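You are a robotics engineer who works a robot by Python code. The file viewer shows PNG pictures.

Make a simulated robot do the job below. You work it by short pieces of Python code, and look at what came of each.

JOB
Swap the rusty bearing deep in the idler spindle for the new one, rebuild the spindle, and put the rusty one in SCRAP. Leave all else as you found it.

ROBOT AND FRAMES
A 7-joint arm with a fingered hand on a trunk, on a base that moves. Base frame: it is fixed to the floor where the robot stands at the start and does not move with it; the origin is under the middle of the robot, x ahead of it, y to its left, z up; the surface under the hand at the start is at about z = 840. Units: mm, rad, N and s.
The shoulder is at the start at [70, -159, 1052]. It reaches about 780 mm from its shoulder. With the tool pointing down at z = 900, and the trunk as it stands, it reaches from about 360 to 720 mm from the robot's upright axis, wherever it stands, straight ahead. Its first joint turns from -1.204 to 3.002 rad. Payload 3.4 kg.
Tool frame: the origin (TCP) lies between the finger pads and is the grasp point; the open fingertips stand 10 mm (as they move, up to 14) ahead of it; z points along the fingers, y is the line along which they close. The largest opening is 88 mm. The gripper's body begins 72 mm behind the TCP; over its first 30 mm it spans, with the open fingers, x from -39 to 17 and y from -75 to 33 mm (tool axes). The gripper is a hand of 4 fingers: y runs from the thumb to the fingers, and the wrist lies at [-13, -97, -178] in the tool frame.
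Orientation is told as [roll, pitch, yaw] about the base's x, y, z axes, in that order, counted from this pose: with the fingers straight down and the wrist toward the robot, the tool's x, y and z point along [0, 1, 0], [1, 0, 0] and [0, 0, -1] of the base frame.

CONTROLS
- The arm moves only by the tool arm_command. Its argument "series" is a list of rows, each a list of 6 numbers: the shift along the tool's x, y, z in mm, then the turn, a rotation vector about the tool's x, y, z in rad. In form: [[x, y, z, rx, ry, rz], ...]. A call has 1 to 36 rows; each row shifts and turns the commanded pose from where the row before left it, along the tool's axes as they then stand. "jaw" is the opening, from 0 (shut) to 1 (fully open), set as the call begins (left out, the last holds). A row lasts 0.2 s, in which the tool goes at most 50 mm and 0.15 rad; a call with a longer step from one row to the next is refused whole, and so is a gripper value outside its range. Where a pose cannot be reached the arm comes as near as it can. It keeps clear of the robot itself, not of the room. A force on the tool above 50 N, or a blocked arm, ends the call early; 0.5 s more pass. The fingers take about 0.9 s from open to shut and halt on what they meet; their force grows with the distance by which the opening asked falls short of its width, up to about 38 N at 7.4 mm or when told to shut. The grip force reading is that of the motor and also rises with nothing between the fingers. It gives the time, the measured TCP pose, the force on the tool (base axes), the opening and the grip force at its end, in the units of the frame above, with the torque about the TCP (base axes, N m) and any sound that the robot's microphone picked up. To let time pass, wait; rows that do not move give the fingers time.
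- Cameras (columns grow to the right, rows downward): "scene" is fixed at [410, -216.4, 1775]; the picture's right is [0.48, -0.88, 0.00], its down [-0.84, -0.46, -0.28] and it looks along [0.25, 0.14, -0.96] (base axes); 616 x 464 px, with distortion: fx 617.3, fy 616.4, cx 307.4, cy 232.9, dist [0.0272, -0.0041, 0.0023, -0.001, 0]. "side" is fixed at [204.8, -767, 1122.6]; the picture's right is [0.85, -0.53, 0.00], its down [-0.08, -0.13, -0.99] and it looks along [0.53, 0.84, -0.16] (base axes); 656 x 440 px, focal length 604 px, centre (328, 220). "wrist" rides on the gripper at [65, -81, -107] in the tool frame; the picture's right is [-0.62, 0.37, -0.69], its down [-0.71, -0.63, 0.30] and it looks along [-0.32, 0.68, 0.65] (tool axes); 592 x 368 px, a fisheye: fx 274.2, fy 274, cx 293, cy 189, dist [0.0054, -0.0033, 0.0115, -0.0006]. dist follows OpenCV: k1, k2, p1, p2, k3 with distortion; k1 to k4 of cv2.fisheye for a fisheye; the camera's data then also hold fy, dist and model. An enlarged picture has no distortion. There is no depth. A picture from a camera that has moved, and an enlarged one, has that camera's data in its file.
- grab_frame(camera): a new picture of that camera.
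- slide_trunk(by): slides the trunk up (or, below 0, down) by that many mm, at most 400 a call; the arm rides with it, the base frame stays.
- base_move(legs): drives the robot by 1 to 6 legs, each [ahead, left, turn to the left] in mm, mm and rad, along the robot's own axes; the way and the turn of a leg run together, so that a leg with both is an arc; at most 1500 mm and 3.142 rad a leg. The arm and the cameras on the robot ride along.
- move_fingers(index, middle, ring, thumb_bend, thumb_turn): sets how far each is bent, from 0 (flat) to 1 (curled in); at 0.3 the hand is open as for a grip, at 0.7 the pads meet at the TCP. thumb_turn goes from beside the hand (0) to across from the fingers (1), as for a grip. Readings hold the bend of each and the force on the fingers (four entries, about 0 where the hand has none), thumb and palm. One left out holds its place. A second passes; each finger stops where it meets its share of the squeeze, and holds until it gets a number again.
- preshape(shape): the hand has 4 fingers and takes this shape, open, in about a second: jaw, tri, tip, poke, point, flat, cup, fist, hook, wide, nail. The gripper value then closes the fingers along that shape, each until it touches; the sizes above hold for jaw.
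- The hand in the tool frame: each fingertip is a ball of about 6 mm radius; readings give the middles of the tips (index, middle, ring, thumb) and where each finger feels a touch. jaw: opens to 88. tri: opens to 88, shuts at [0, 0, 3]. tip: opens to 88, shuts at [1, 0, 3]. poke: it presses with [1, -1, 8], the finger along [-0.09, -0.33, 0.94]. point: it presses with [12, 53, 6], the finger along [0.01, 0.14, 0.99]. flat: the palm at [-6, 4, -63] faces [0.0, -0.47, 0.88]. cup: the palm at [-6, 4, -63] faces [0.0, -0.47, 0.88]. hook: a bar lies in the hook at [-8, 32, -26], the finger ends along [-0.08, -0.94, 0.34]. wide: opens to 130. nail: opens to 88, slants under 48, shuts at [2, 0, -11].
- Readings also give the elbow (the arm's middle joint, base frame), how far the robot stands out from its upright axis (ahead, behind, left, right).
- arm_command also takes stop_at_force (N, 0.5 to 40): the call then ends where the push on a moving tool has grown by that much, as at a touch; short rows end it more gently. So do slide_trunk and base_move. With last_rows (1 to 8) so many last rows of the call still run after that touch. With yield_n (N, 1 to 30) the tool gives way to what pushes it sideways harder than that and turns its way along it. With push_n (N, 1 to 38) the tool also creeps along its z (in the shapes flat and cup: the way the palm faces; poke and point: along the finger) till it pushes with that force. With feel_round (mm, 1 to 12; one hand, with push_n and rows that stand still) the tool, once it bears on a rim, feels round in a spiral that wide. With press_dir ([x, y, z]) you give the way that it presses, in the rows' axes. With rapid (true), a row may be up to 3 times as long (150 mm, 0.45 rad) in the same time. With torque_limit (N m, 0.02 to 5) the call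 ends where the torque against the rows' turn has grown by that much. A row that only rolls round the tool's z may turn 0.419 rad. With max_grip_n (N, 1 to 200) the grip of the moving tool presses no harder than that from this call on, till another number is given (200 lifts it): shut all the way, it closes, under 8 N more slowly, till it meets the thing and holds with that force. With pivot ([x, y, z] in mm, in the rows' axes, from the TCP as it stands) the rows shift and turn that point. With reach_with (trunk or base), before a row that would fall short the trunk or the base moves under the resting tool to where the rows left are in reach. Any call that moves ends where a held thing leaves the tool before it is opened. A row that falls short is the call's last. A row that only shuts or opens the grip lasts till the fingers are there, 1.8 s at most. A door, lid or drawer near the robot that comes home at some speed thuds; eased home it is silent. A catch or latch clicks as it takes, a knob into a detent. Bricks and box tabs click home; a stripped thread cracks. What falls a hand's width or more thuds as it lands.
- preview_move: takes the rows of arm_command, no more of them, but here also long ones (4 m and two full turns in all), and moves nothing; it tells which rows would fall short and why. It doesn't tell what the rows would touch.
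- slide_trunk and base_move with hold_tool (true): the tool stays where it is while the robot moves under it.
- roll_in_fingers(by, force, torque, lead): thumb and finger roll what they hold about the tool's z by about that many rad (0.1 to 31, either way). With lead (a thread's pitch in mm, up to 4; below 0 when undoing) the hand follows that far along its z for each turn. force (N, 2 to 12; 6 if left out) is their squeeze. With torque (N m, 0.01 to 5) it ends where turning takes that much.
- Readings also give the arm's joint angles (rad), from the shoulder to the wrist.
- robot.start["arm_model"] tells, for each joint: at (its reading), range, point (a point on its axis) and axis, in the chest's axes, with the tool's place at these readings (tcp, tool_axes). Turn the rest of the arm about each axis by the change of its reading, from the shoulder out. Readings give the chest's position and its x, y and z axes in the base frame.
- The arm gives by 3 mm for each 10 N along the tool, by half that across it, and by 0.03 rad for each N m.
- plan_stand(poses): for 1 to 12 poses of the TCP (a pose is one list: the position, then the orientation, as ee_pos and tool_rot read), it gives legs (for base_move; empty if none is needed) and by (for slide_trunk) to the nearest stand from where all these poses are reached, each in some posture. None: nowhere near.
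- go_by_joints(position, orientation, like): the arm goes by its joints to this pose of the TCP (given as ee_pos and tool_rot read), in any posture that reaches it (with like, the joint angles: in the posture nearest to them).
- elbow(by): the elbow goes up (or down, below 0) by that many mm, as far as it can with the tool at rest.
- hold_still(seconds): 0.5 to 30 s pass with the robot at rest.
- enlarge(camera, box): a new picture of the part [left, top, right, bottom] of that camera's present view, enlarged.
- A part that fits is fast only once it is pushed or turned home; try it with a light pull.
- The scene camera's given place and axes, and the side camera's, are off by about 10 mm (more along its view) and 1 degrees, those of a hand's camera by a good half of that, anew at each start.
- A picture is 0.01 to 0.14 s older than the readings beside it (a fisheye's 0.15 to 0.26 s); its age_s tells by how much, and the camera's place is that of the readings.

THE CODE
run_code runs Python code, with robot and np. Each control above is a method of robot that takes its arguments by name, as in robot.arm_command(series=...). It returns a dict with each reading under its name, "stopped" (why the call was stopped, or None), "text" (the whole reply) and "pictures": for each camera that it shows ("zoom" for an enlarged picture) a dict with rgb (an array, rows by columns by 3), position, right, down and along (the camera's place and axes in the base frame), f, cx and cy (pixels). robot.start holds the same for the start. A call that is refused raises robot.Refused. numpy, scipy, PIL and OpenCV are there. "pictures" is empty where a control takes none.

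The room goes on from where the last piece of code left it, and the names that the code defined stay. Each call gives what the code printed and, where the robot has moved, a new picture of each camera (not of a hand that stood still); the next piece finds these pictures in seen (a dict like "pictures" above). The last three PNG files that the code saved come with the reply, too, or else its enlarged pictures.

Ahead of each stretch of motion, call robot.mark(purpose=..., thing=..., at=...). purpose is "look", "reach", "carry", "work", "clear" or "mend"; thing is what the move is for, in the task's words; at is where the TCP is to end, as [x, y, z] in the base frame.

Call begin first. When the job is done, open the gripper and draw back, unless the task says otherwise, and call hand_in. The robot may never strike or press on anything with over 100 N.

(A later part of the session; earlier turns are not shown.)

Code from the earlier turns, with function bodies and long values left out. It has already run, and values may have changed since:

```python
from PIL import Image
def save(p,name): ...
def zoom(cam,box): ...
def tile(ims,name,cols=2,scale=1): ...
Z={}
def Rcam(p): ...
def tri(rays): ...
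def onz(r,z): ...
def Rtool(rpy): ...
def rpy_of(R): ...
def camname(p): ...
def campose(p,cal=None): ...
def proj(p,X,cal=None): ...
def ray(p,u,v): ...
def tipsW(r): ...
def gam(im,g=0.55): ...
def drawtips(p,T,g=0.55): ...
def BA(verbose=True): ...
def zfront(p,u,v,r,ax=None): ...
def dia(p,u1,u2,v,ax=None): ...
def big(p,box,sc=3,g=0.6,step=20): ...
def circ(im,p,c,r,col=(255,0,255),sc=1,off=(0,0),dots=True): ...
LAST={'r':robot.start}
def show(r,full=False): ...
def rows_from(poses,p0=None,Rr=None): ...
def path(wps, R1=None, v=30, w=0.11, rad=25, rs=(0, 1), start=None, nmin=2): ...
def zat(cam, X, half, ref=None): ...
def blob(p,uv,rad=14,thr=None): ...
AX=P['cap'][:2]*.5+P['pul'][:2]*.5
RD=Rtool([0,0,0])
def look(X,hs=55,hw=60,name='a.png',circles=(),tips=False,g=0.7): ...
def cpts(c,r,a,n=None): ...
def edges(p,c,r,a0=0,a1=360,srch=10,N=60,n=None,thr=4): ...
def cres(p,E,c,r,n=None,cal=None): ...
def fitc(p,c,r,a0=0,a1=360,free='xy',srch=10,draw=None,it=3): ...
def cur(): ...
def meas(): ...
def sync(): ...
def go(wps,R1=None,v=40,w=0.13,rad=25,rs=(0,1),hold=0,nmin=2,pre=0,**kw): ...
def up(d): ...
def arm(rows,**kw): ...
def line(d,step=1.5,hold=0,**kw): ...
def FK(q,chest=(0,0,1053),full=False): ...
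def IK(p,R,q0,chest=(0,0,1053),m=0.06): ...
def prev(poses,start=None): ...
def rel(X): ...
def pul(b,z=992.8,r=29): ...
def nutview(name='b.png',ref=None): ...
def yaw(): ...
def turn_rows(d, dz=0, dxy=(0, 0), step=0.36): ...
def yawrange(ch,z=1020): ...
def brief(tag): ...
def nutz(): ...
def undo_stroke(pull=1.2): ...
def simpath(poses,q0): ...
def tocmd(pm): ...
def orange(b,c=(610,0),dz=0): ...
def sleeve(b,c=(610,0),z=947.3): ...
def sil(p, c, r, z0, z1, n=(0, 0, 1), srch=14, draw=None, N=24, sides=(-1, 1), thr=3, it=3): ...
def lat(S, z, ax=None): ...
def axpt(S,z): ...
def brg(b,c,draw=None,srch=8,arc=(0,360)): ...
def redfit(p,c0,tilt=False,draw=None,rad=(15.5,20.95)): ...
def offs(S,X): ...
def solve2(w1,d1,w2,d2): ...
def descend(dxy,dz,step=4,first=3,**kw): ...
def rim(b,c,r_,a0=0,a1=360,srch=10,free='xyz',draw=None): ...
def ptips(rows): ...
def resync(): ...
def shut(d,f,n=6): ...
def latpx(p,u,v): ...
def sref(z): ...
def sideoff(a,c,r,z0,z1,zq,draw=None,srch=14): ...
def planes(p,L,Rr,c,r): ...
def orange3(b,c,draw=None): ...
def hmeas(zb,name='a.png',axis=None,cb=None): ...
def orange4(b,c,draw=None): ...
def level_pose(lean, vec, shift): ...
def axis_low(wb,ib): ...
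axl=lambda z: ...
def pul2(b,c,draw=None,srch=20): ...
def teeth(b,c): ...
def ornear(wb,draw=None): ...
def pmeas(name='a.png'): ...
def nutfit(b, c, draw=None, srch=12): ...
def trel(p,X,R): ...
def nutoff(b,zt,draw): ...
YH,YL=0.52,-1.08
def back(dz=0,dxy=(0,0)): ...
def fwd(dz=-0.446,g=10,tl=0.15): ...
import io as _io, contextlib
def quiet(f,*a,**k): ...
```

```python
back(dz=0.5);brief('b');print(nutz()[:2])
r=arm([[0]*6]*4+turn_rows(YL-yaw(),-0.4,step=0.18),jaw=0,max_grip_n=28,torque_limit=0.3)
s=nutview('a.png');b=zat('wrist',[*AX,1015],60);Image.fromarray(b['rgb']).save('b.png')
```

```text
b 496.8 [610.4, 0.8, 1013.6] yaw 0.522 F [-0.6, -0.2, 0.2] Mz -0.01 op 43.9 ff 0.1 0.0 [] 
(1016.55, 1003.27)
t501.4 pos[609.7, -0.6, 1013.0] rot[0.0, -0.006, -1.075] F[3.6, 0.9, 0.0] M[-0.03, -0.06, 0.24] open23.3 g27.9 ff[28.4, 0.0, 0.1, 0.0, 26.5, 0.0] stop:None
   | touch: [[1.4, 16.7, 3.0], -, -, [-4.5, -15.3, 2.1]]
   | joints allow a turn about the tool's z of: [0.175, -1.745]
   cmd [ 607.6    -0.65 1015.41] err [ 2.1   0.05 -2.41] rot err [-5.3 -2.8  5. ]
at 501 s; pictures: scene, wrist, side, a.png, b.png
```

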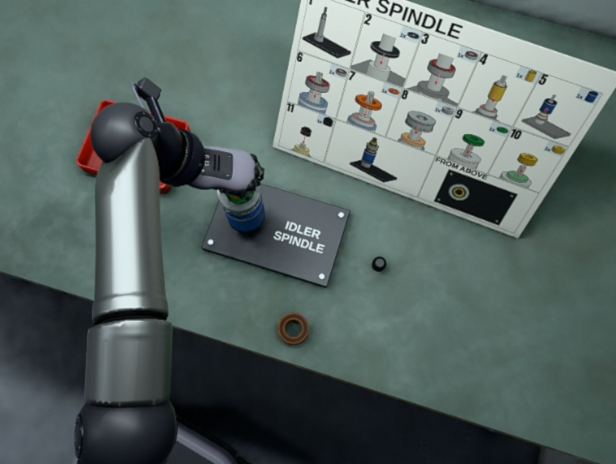

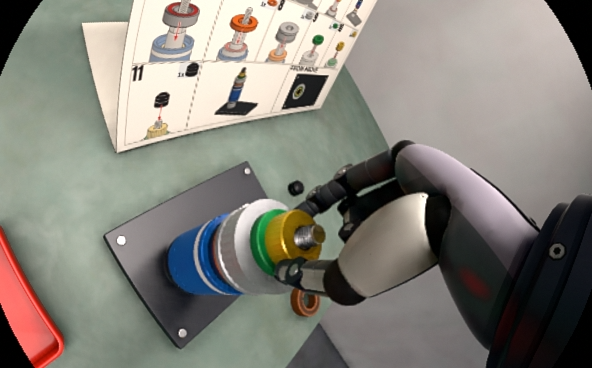

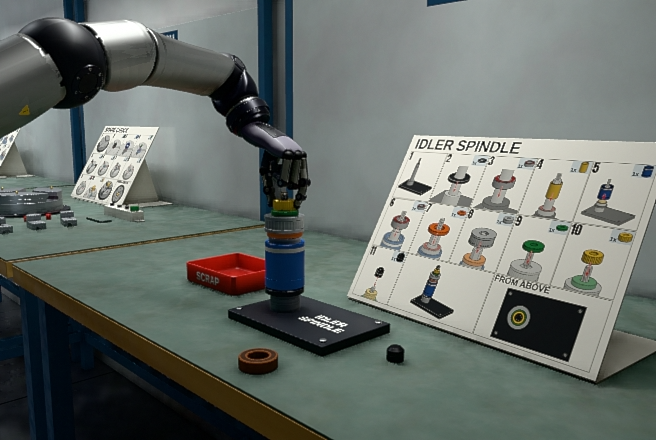

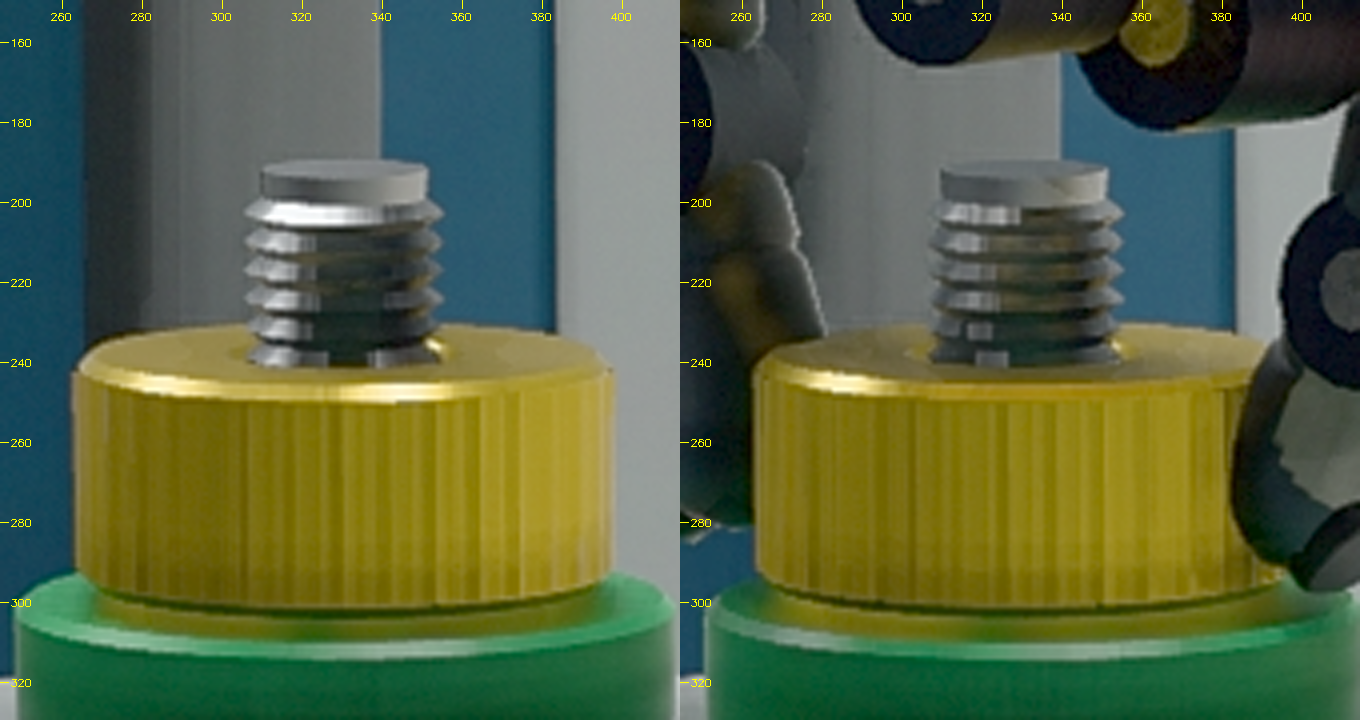

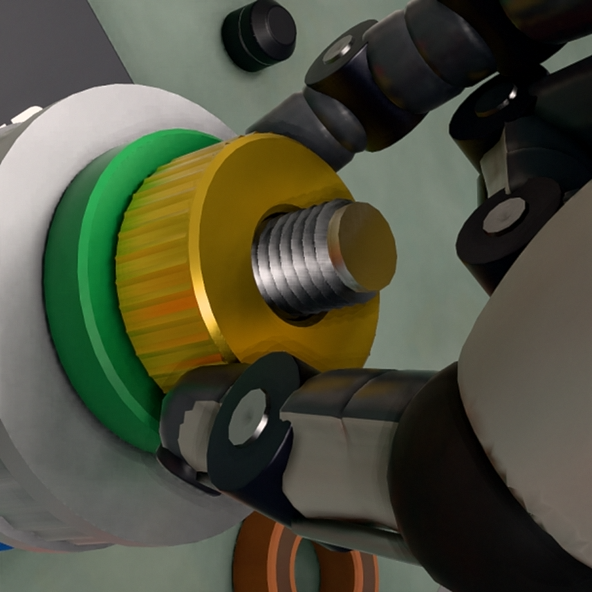

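```python
r=quiet(arm,[[0]*6]*3+turn_rows(0.1-yaw(),0.0),jaw=0.5);brief('b');print(nutz()[:2])
w0=zat('wrist',[*AX,1010],50);s0=zat('side',[*AX,1020],55)
r=arm([[0]*6]*4+turn_rows(-1.0,-0.1,step=0.09),jaw=0,max_grip_n=30,torque_limit=0.36)
s=nutview('a.png');b=zat('wrist',[*AX,1015],60);Image.fromarray(b['rgb']).save('b.png')
```

```text
b 504.2 [610.0, 0.1, 1014.7] yaw 0.103 F [0.3, 0.2, -0.6] Mz -0.02 op 44.9 ff 0.0 0.0 [] 
(1016.05, 1003.03)
t508.4 pos[616.8, 4.3, 1014.1] rot[0.01, -0.008, -0.382] F[22.9, -0.6, -2.6] M[-0.07, 0.03, 0.08] open18.3 g30.7 ff[21.9, 0.1, 0.1, 0.0, 0.0, 0.0] stop:stopped in row 12: the torque grew by the amount asked; the commanded pose is now the measured one
   | touch: [[0.4, 9.0, 2.2], -, -, -]
   | joints allow a turn about the tool's z of: [0.873, -1.047]
   | stopped in row 12: the torque grew by the amount asked; the commanded pose is now the measured one
   cmd (on line) [ 607.6    -0.65 1015.31] off 10.5
at 510 s; pictures: scene, wrist, side, a.png, b.png
```

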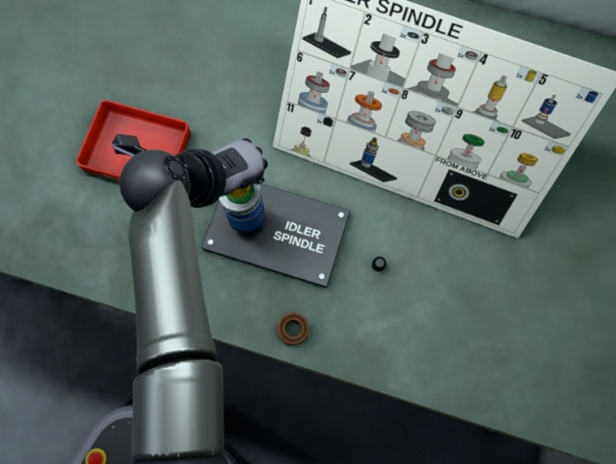

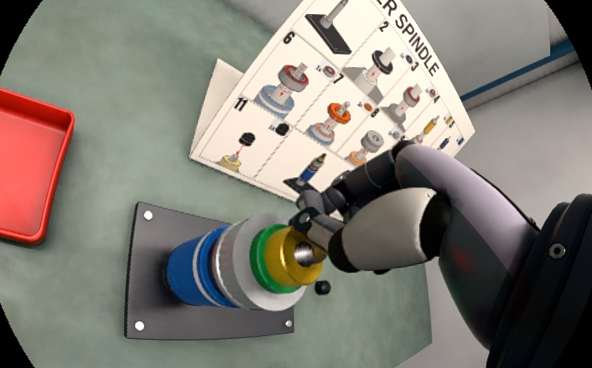

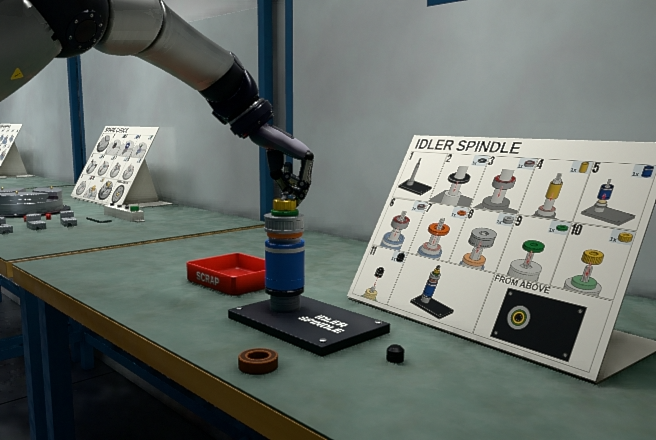

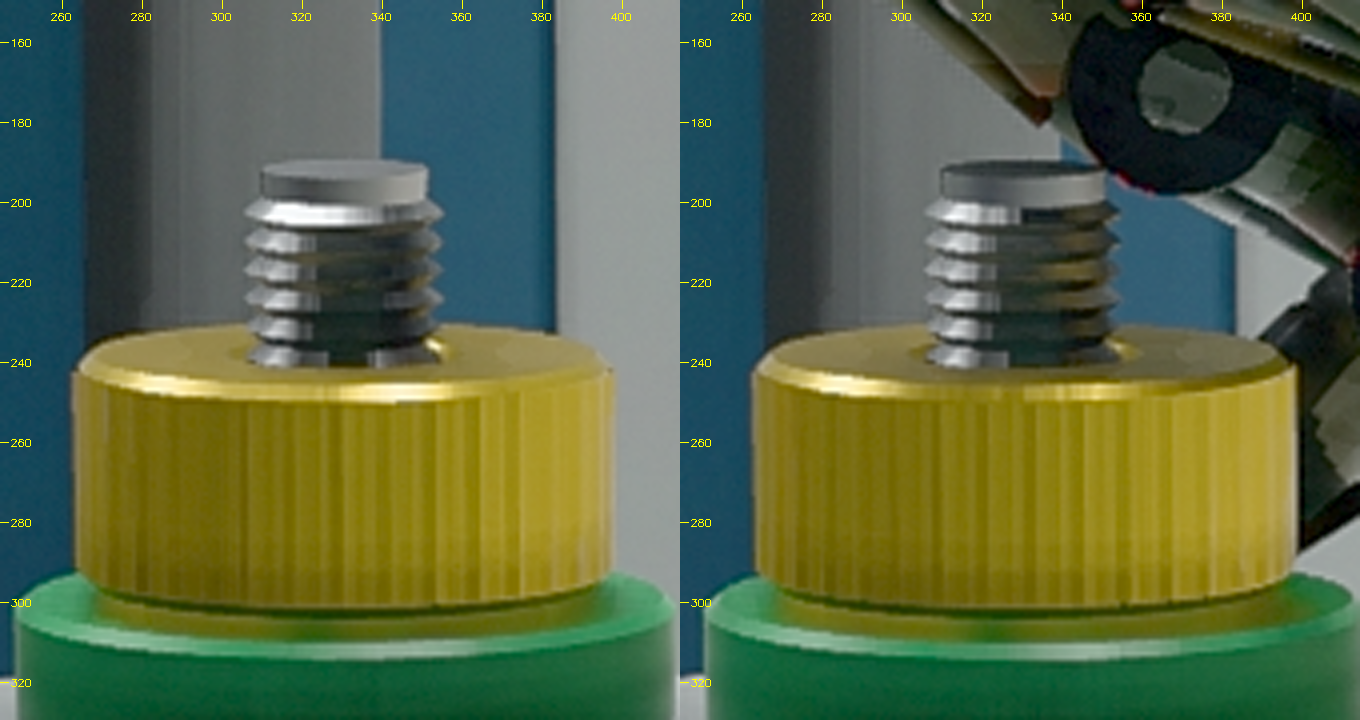

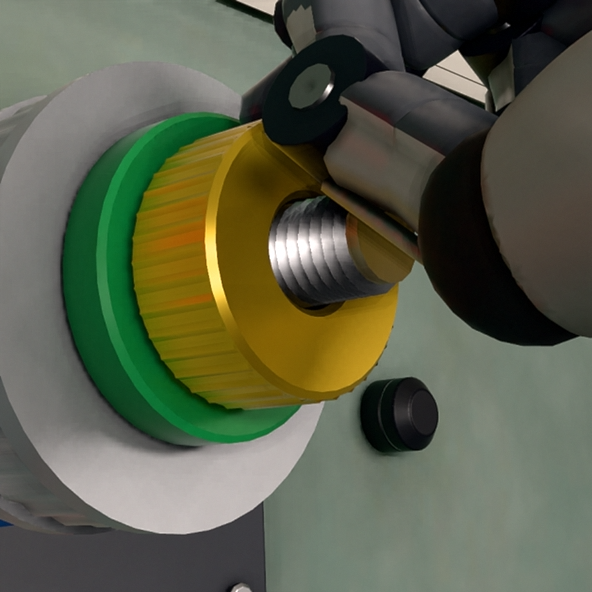

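```python
print(LAST['r']['text'])
print(tipsW(LAST['r']))
a=zat('side',[*AX,1030],40);b=zat('wrist',[612,2,1025],80);c=zat('scene',[*AX,1025],45)
tile([drawtips(a,tipsW(LAST['r']),.5),drawtips(b,tipsW(LAST['r']),.6),gam(c['rgb'],.6)],'a.png')
```

```text
time: 508.4
ee_pos: [616.8, 4.3, 1014.1]
tool_rot: [0.01, -0.008, -0.382]
contact_force: [22.9, -0.6, -2.6]
moment: [-0.07, 0.03, 0.08]
opening: 18.3
grasp_force: 30.7
shape: tip
bend: [0.67, 1.0, 1.0, 0.62, 0.94]
finger forces: [21.9, 0.1, 0.1, 0.0, 0.0, 0.0]
fingertips: [[0.8, 11.7, 2.2], [-7.3, -1.5, -49.0], [-21.2, -4.3, -54.8], [13.0, 5.7, -7.2]]
touch: [[0.4, 9.0, 2.2], -, -, -]
joint angles: [2.323, 0.065, 0.805, 1.22, 1.888, 1.117, -1.805]
elbow: [289.6, -153.9, 1232.6]
joints allow a turn about the tool's z of: [0.873, -1.047]
trunk travel left (down, up): [-676.0, 164.0]
robot x, y, heading: [-0.2, 0.1, 0.002]
stands out: [654.0, 225.0, 227.0, 228.0]
chest position: [4.3, 1.9, 1053.7]
chest axes: [[1.0, -0.0001, -0.0047], [0.0001, 1.0, -0.0013], [0.0047, 0.0013, 1.0]]
stopped in row 12: the torque grew by the amount asked; the commanded pose is now the measured one
[[ 627.98    0.69 1012.  ]
 [ 612.14   -2.22 1063.01]
 [ 604.3   -14.11 1068.65]
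 [ 626.85   14.19 1021.48]]
at 513 s; pictures: a.png
```

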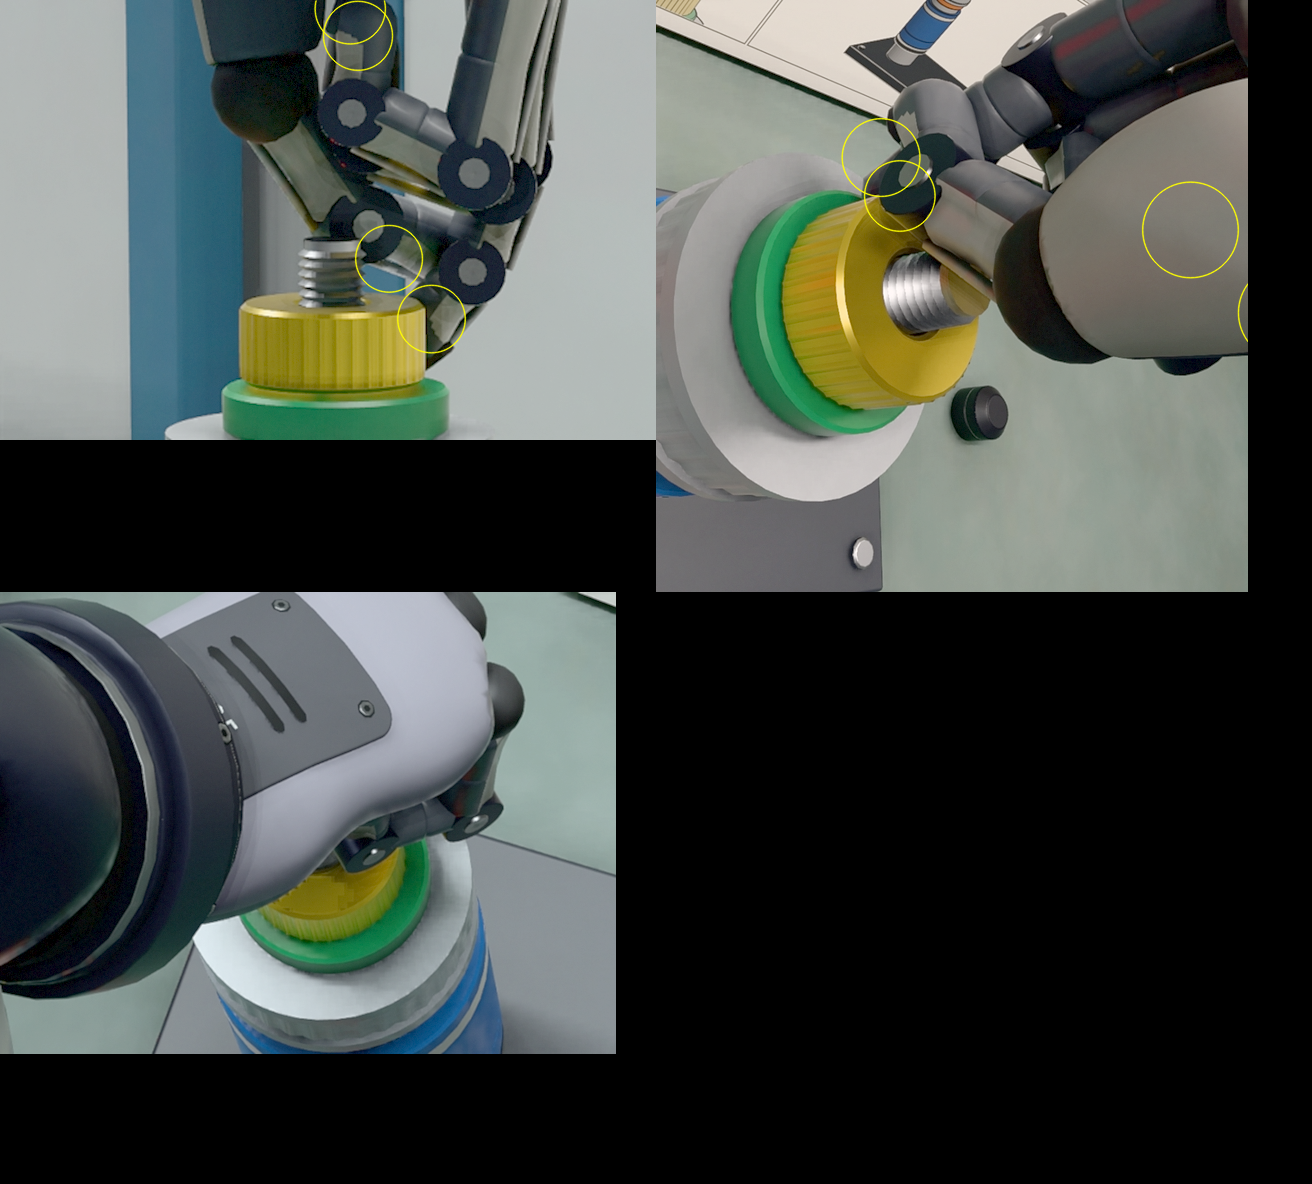

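```python
robot.mark(purpose="mend",thing="nut (free the fingers after the thumb slipped)",at=[615,5,1052])
r=show(robot.move_fingers(index=0.55))
print(r['fingertips'],r['bend'])
a=zat('side',[*AX,1030],40);b=zat('wrist',[612,2,1025],80)
tile([drawtips(a,tipsW(LAST['r']),.5),drawtips(b,tipsW(LAST['r']),.6)],'a.png')
```

```text
t514.2 pos[610.3, 2.7, 1014.9] rot[0.006, 0.0, -0.384] F[0.0, 0.1, 1.2] M[0.04, 0.02, -0.03] open3.2 g0.2 ff[0.0, 0.0, 0.0, 0.0, 1.0, 0.0] stop:None
   | mean force: [8.2, 1.71, -0.81]
   | touch: [-, -, -, [2.8, 0.8, -11.6]]
[[-1.3, 24.9, -0.4], [-7.3, -1.5, -49.0], [-21.2, -4.3, -54.8], [9.5, 14.5, -10.8]] [0.55, 1.0, 1.0, 0.85, 0.97]
at 514 s; pictures: scene, wrist, side, a.png
```

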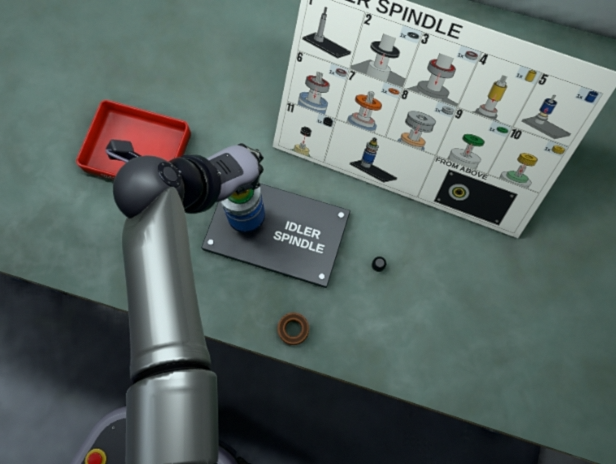

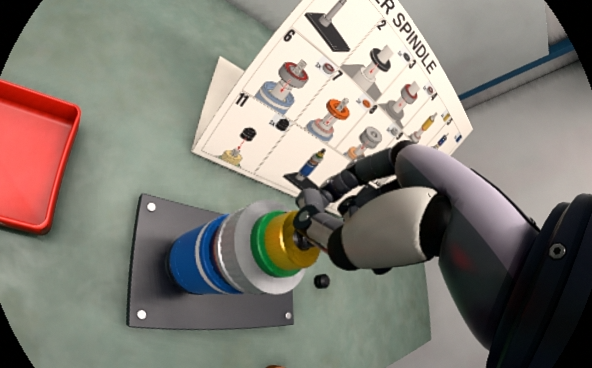

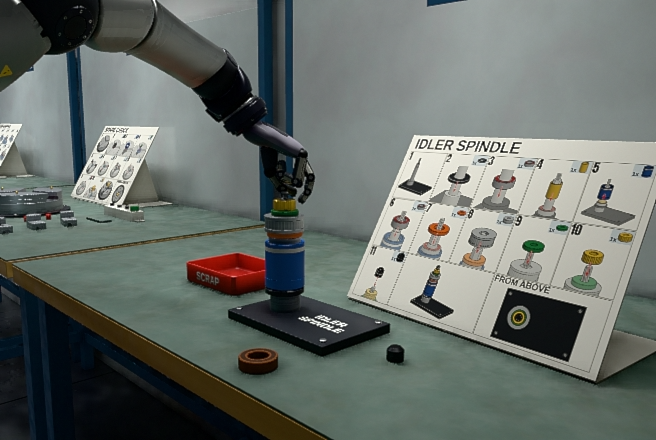

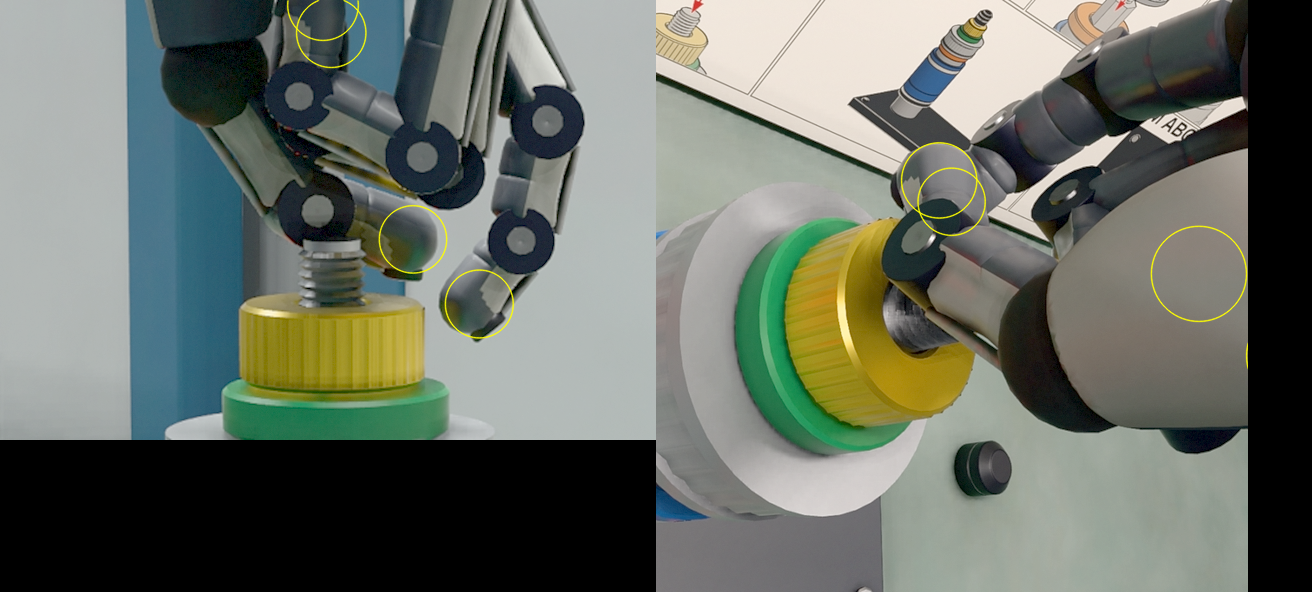

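```python
def vedge(p,u0,u1,v0,v1):
    im=p['rgb'].astype(float)
    out=[]
    for u in range(u0,u1):
        c=im[v0:v1,u];y=(c[:,0]+c[:,1])/2-c[:,2]
        lo,hi=y[:2].mean(),y[-2:].mean()
        out.append(v0+((hi-y)/(hi-lo)).sum())
    return round(float(np.mean(out)),2)
ss=[zat('side',[*AX,1020],55) for i in range(3)]
for nm,p in [('orig',Z['s4']),('before last',s0)]+[('now',x) for x in ss]:
    print(nm,vedge(p,274,300,226,239),vedge(p,358,378,226,239))
# knurl phase: column profile of the front face
from scipy.ndimage import gaussian_filter1d
def prof(p):
    c=p['rgb'][256:290,268:394].astype(float).mean((0,2));return c/gaussian_filter1d(c,5)-1
tile([big(Z['s4'],(255,215,405,325),4),big(s0,(255,215,405,325),4),big(ss[0],(255,215,405,325),4)],'a.png')
```

```text
orig 232.86 231.7
before last 232.5 231.22
now 232.81 232.3
now 232.8 232.29
now 232.81 232.28
at 514 s; pictures: a.png
```

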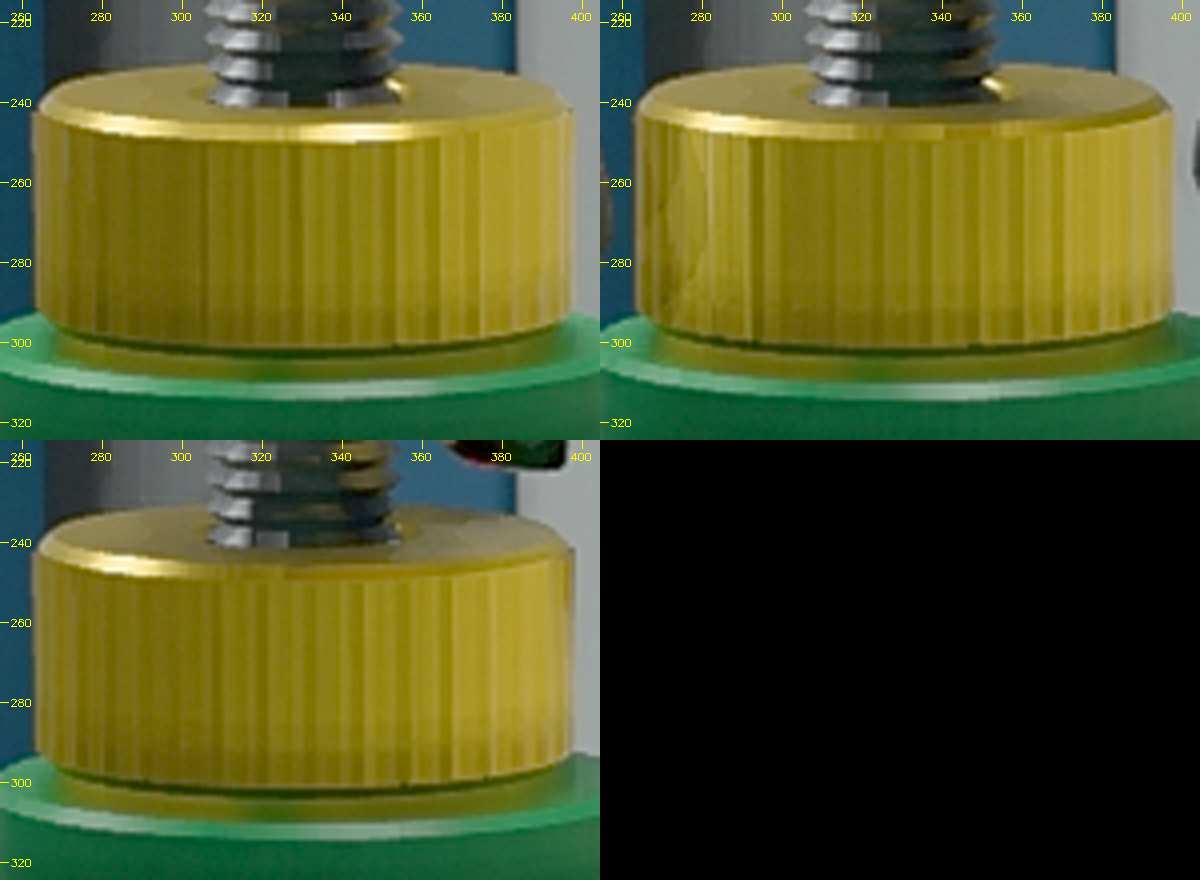

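```python
sync()
p0=cur()[0]
robot.mark(purpose="clear",thing="nut",at=[611,4,1052])
r=go([p0+[1,2,12],p0+[1,2,38]],v=14,rad=8)
robot.mark(purpose="reach",thing="cap",at=[648,-214.5,850.5])
r=go([[625,-70,1075],[648,-214,1000],[648,-214,893]],R1=RD,v=42,rad=[60,70],rs=(0.0,0.8),jaw=0.45)
print(r['fingertips'],r['bend'])
a,b=look([647,-214,858],45,55,tips=True)
```

```text
t515.5 pos[608.6, 3.8, 1052.0] rot[0.006, 0.002, -0.384] F[0.3, 0.2, 0.3] M[-0.02, 0.0, 0.02] open1.9 g0.0 ff[0.0, 0.0, 0.0, 0.0, 0.0, 0.0] stop:None
   | joints allow a turn about the tool's z of: [0.698, -0.873]
   cmd [ 611.3    4.7 1052.9] err [-2.7 -0.9 -0.9] rot err [0.7 1.9 0. ]
t518.9 pos[649.8, -214.4, 891.0] rot[0.001, 0.001, 0.001] F[0.0, 0.5, 0.1] M[0.0, -0.01, -0.02] open39.0 g0.0 ff[0.1, 0.0, 0.0, 0.1, 0.0, 0.1] stop:None
   | joints allow a turn about the tool's z of: [1.571, -0.175]
   cmd [ 648. -214.  893.] err [ 1.8 -0.4 -2. ] rot err [1. 1. 1.]
[[0.0, 25.7, 3.2], [-8.4, -2.4, -39.5], [-20.9, -5.6, -46.9], [-0.2, -26.1, 3.0]] [0.52, 0.93, 0.95, 0.53, 1.0]
at 519 s; pictures: scene, wrist, side, a.png
```

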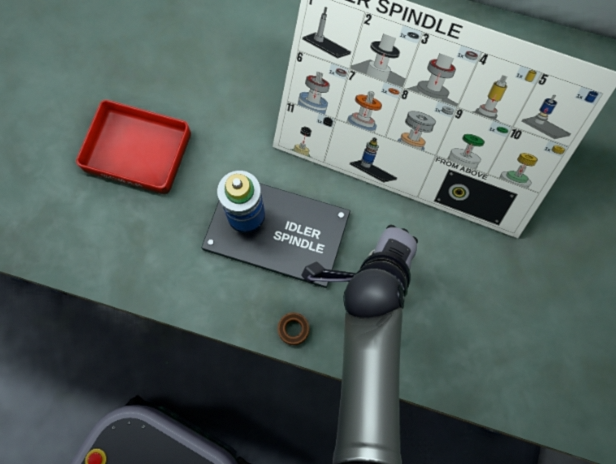

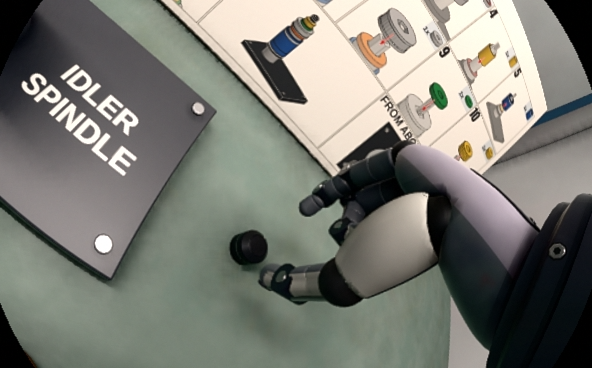

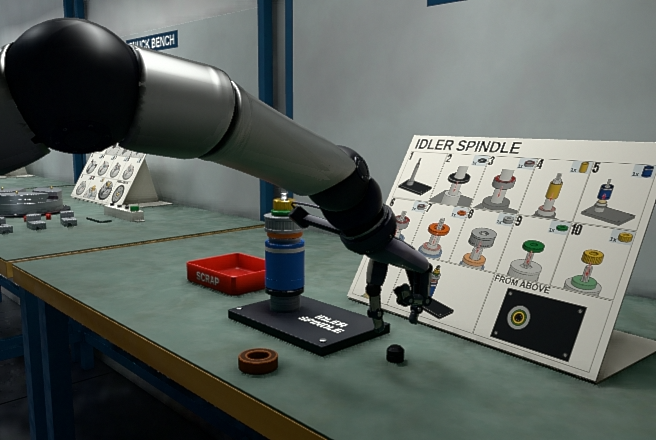

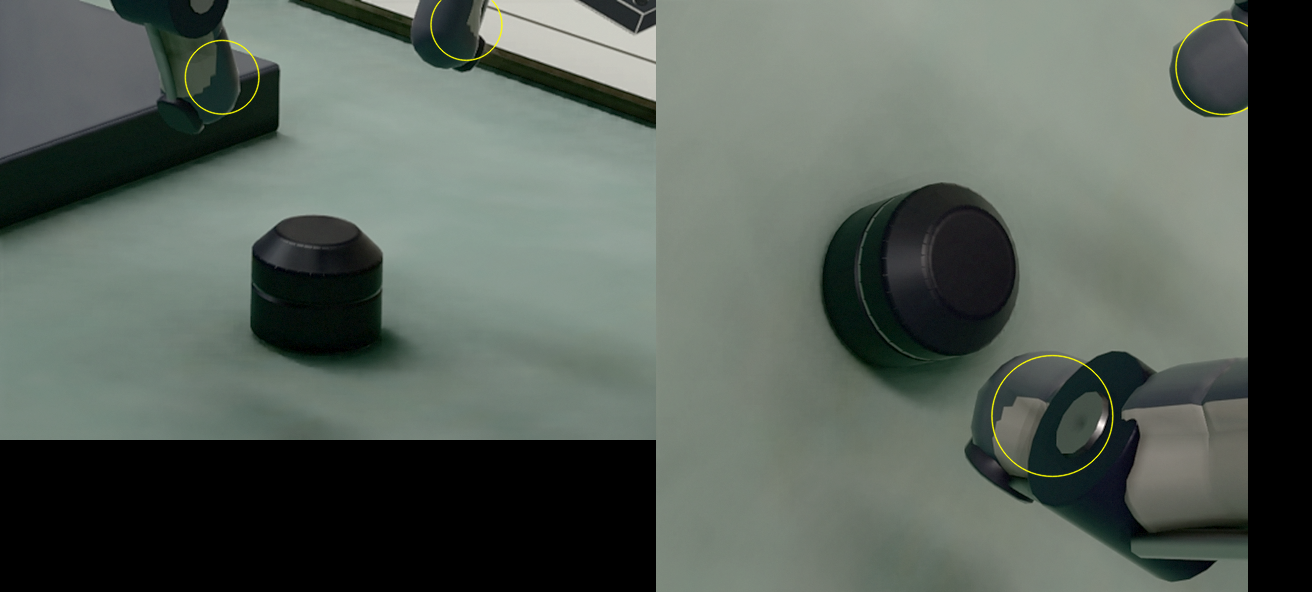

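```python
def capfit(p,c,draw,srch=20):
    x=fitc(p,c,11.0,a0=-150,a1=30,free='xy',srch=srch,draw=draw,it=4)
    xb=fitc(p,[*x[0][:2],c[2]-14],11.0,a0=70,a1=200,free='z',srch=12,draw=draw,it=3)
    return x,xb
im=gam(b['rgb'],.6).copy();print(capfit(b,(647,-214,854),im), 'tcp',np.array(b['position'])-meas()[1]@[65,-81,-107])
cs=Z['cap_set'];im2=gam(cs['rgb'],.6).copy();print(capfit(cs,(647,-214,854),im2),'tcp',np.array(cs['position'])-RD@[65,-81,-107])
tile([im,im2],'a.png')
```

```text
((array([ 648.33, -212.71,  854.  ,   11.  ]), 0.47, 60), (array([ 648.33, -212.71,  840.39,   11.  ]), 1.3, 55)) tcp [ 648.86 -213.91  890.45]
((array([ 649.4 , -215.66,  854.  ,   11.  ]), 1.18, 46), (array([ 649.4 , -215.66,  838.48,   11.  ]), 1.22, 33)) tcp [ 648.2 -215.5  849.1]
at 519 s; pictures: a.png
```

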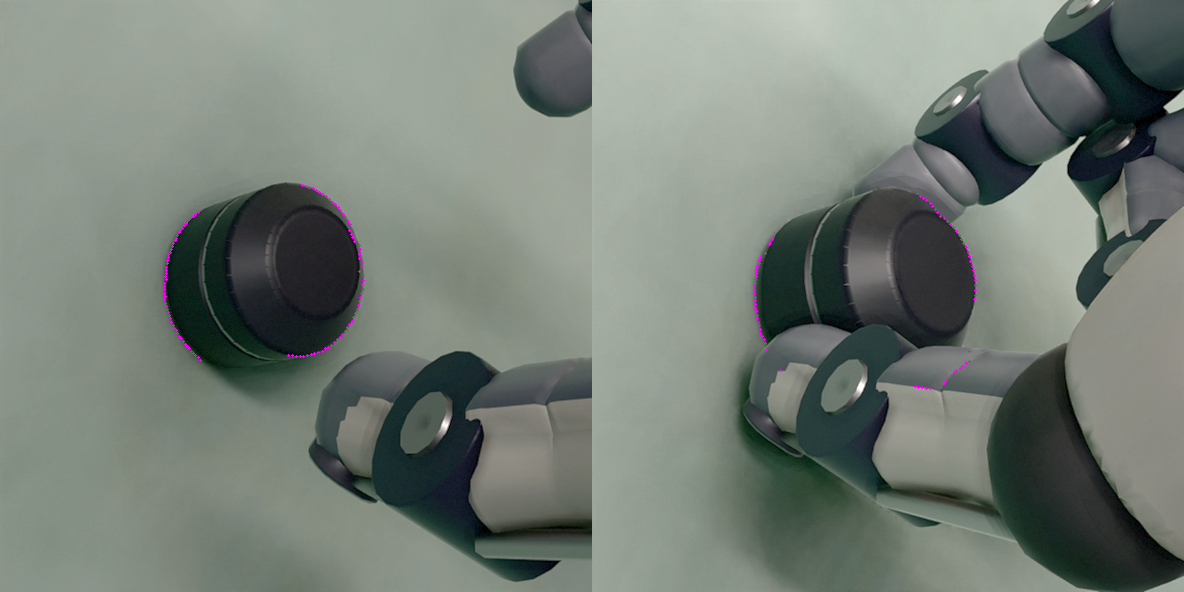

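```python
T=cur()[0]+[-0.9,1.0,-39.3];print(T)
r=go([T+[0,0,14],T],v=12,rad=8)
a,b=look([647,-214,855],45,55)
im=gam(b['rgb'],.6).copy()
x=fitc(b,(648,-213,840.3),11.0,a0=80,a1=185,free='xy',srch=16,draw=im,it=4);print(x,trel(b,x[0][:3],meas()[1]))
x2=fitc(cs,(647,-214,840.3),11.0,a0=80,a1=170,free='xy',srch=16,it=4);print(x2,trel(cs,x2[0][:3],RD))
tile([gam(a['rgb'],.6),im,np.zeros((10,10,3),np.uint8),gam(cs['rgb'],.6)],'a.png')
```

```text
[ 647.1 -213.   853.7]
t520.3 pos[646.9, -212.8, 854.3] rot[0.001, 0.001, 0.001] F[0.2, 0.0, 0.0] M[0.0, 0.02, 0.01] open39.0 g0.0 ff[0.1, 0.0, 0.1, 0.1, 0.0, 0.1] stop:None
   | joints allow a turn about the tool's z of: [1.571, -0.175]
   cmd [ 647.1 -213.   853.7] err [-0.2  0.2  0.6] rot err [1. 1. 1.]
(array([ 647.95, -213.59,  840.3 ,   11.  ]), 0.25, 60) [ 0.21 -0.7  12.86]
(array([ 648.67, -214.33,  840.3 ,   11.  ]), 0.39, 52) [1.17 0.47 8.8 ]
at 520 s; pictures: scene, wrist, side, a.png
```

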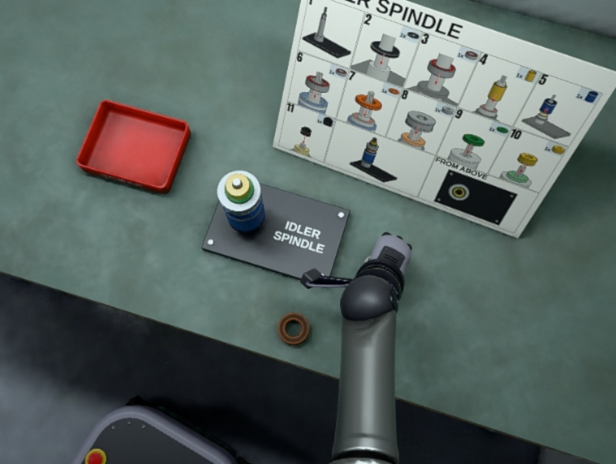

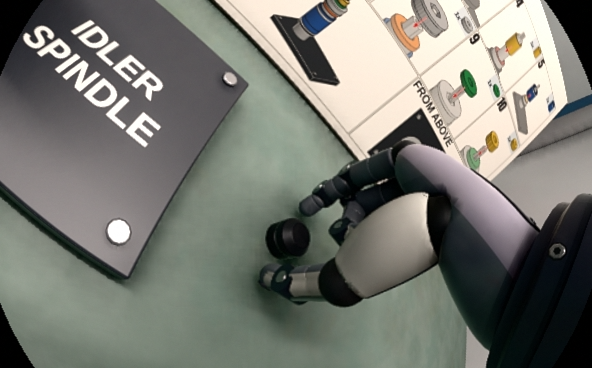

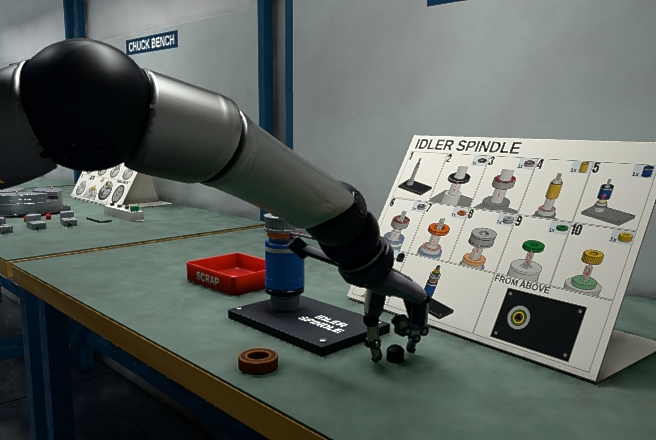

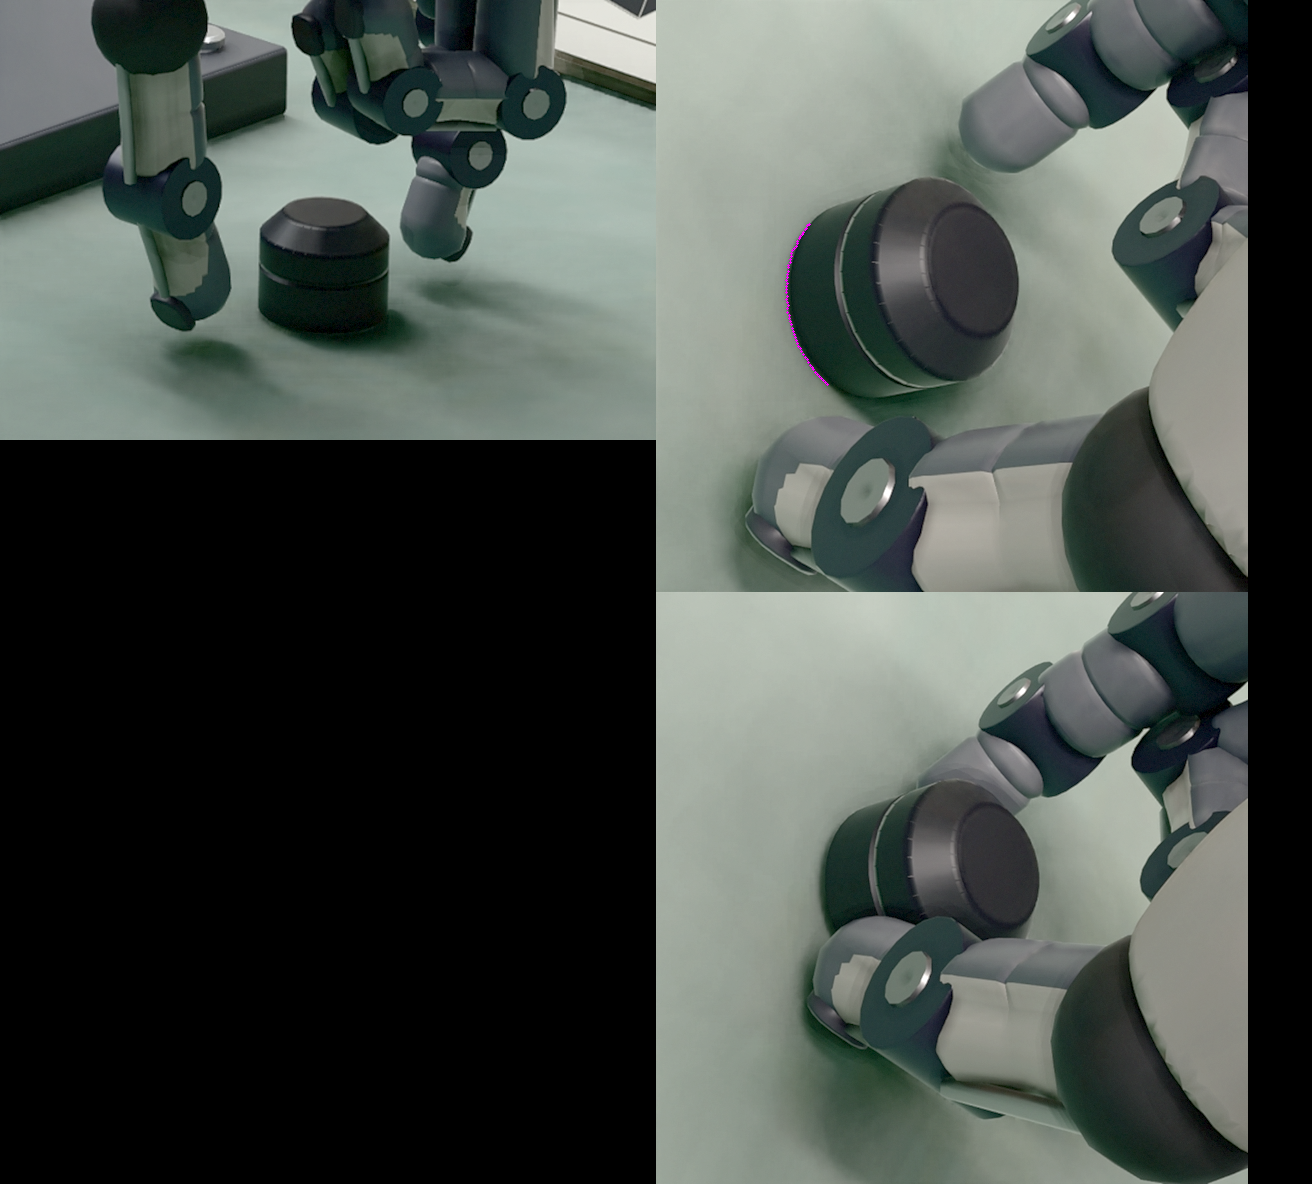

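```python
r=shut([0.0,-0.3,-2.3],14)
ok=15<r['opening']<25 and r['finger forces'][0]>5 and r['finger forces'][4]>5
a,b=look([647,-214,855],45,55)
print(ok)
```

```text
t522.2 pos[647.9, -214.1, 851.5] rot[0.001, 0.001, 0.001] F[0.9, -0.2, -0.1] M[-0.03, 0.01, -0.02] open18.6 g14.4 ff[13.1, 0.0, 0.0, 0.0, 12.9, 0.1] stop:None
   | mean force: [0.28, 0.1, 0.12]
   | touch: [[2.5, 12.8, 3.1], -, -, [-0.1, -10.2, 1.5]]
   | joints allow a turn about the tool's z of: [1.571, -0.175]
   cmd [ 647.1 -213.3  851.4] err [ 0.8 -0.8  0.1] rot err [1. 1. 1.]
True
at 522 s; pictures: scene, wrist, side, a.png
```

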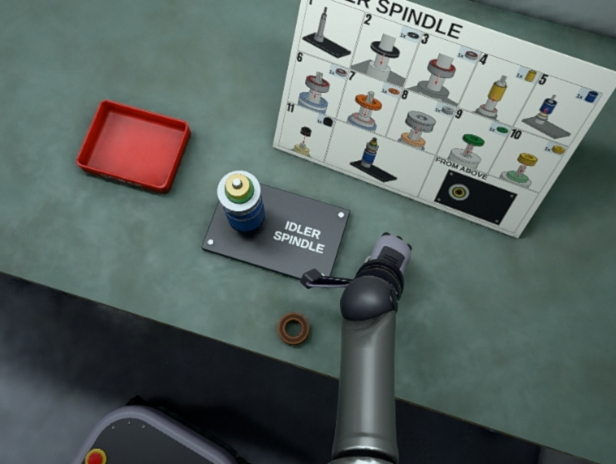

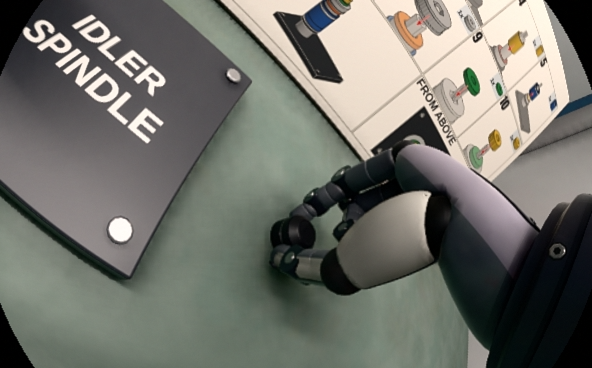

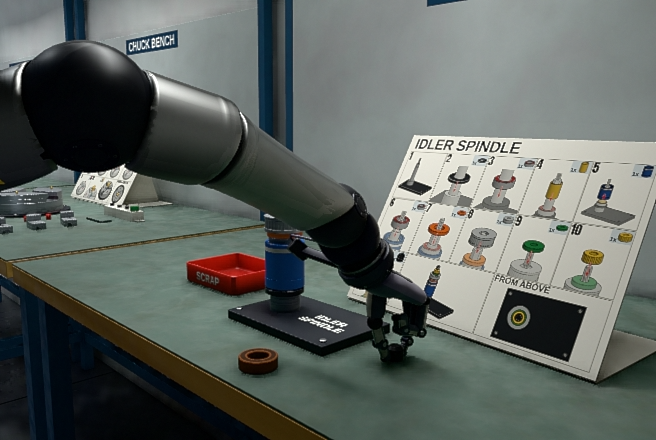

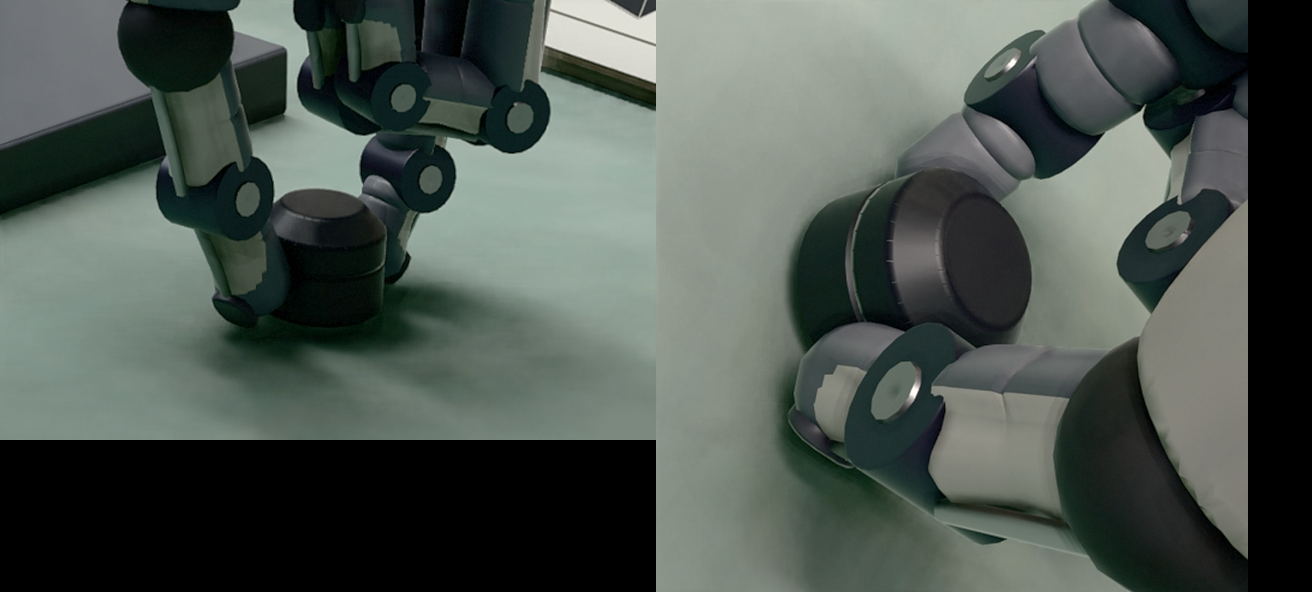

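```python
robot.mark(purpose="carry",thing="cap",at=[609.5,-0.8,1029])
p0=cur()[0]
r=go([p0+[0,0,90],[632,-150,1050],[608.5,-0.8,1076],[608.5,-0.8,1041]],v=36,rad=[50,70,28])
a,b=look([*AX,1030],55,60)
sb=zat('side',[*AX,1030],55)
Image.fromarray(big(sb,(235,120,435,340),4,g=0.45)).save('b.png')
```

```text
t525.7 pos[608.2, -1.0, 1040.5] rot[0.001, 0.001, 0.001] F[-0.5, 0.2, 0.4] M[0.02, -0.04, -0.01] open17.0 g13.9 ff[12.5, 0.0, 0.1, 0.0, 12.2, 0.0] stop:None
   | touch: [[0.2, 11.4, 3.5], -, -, [1.4, -9.9, 1.7]]
   | joints allow a turn about the tool's z of: [1.047, -0.524]
   cmd [ 608.5   -0.8 1041. ] err [-0.3 -0.2 -0.5] rot err [1. 1. 1.]
at 526 s; pictures: scene, wrist, side, a.png, b.png
```

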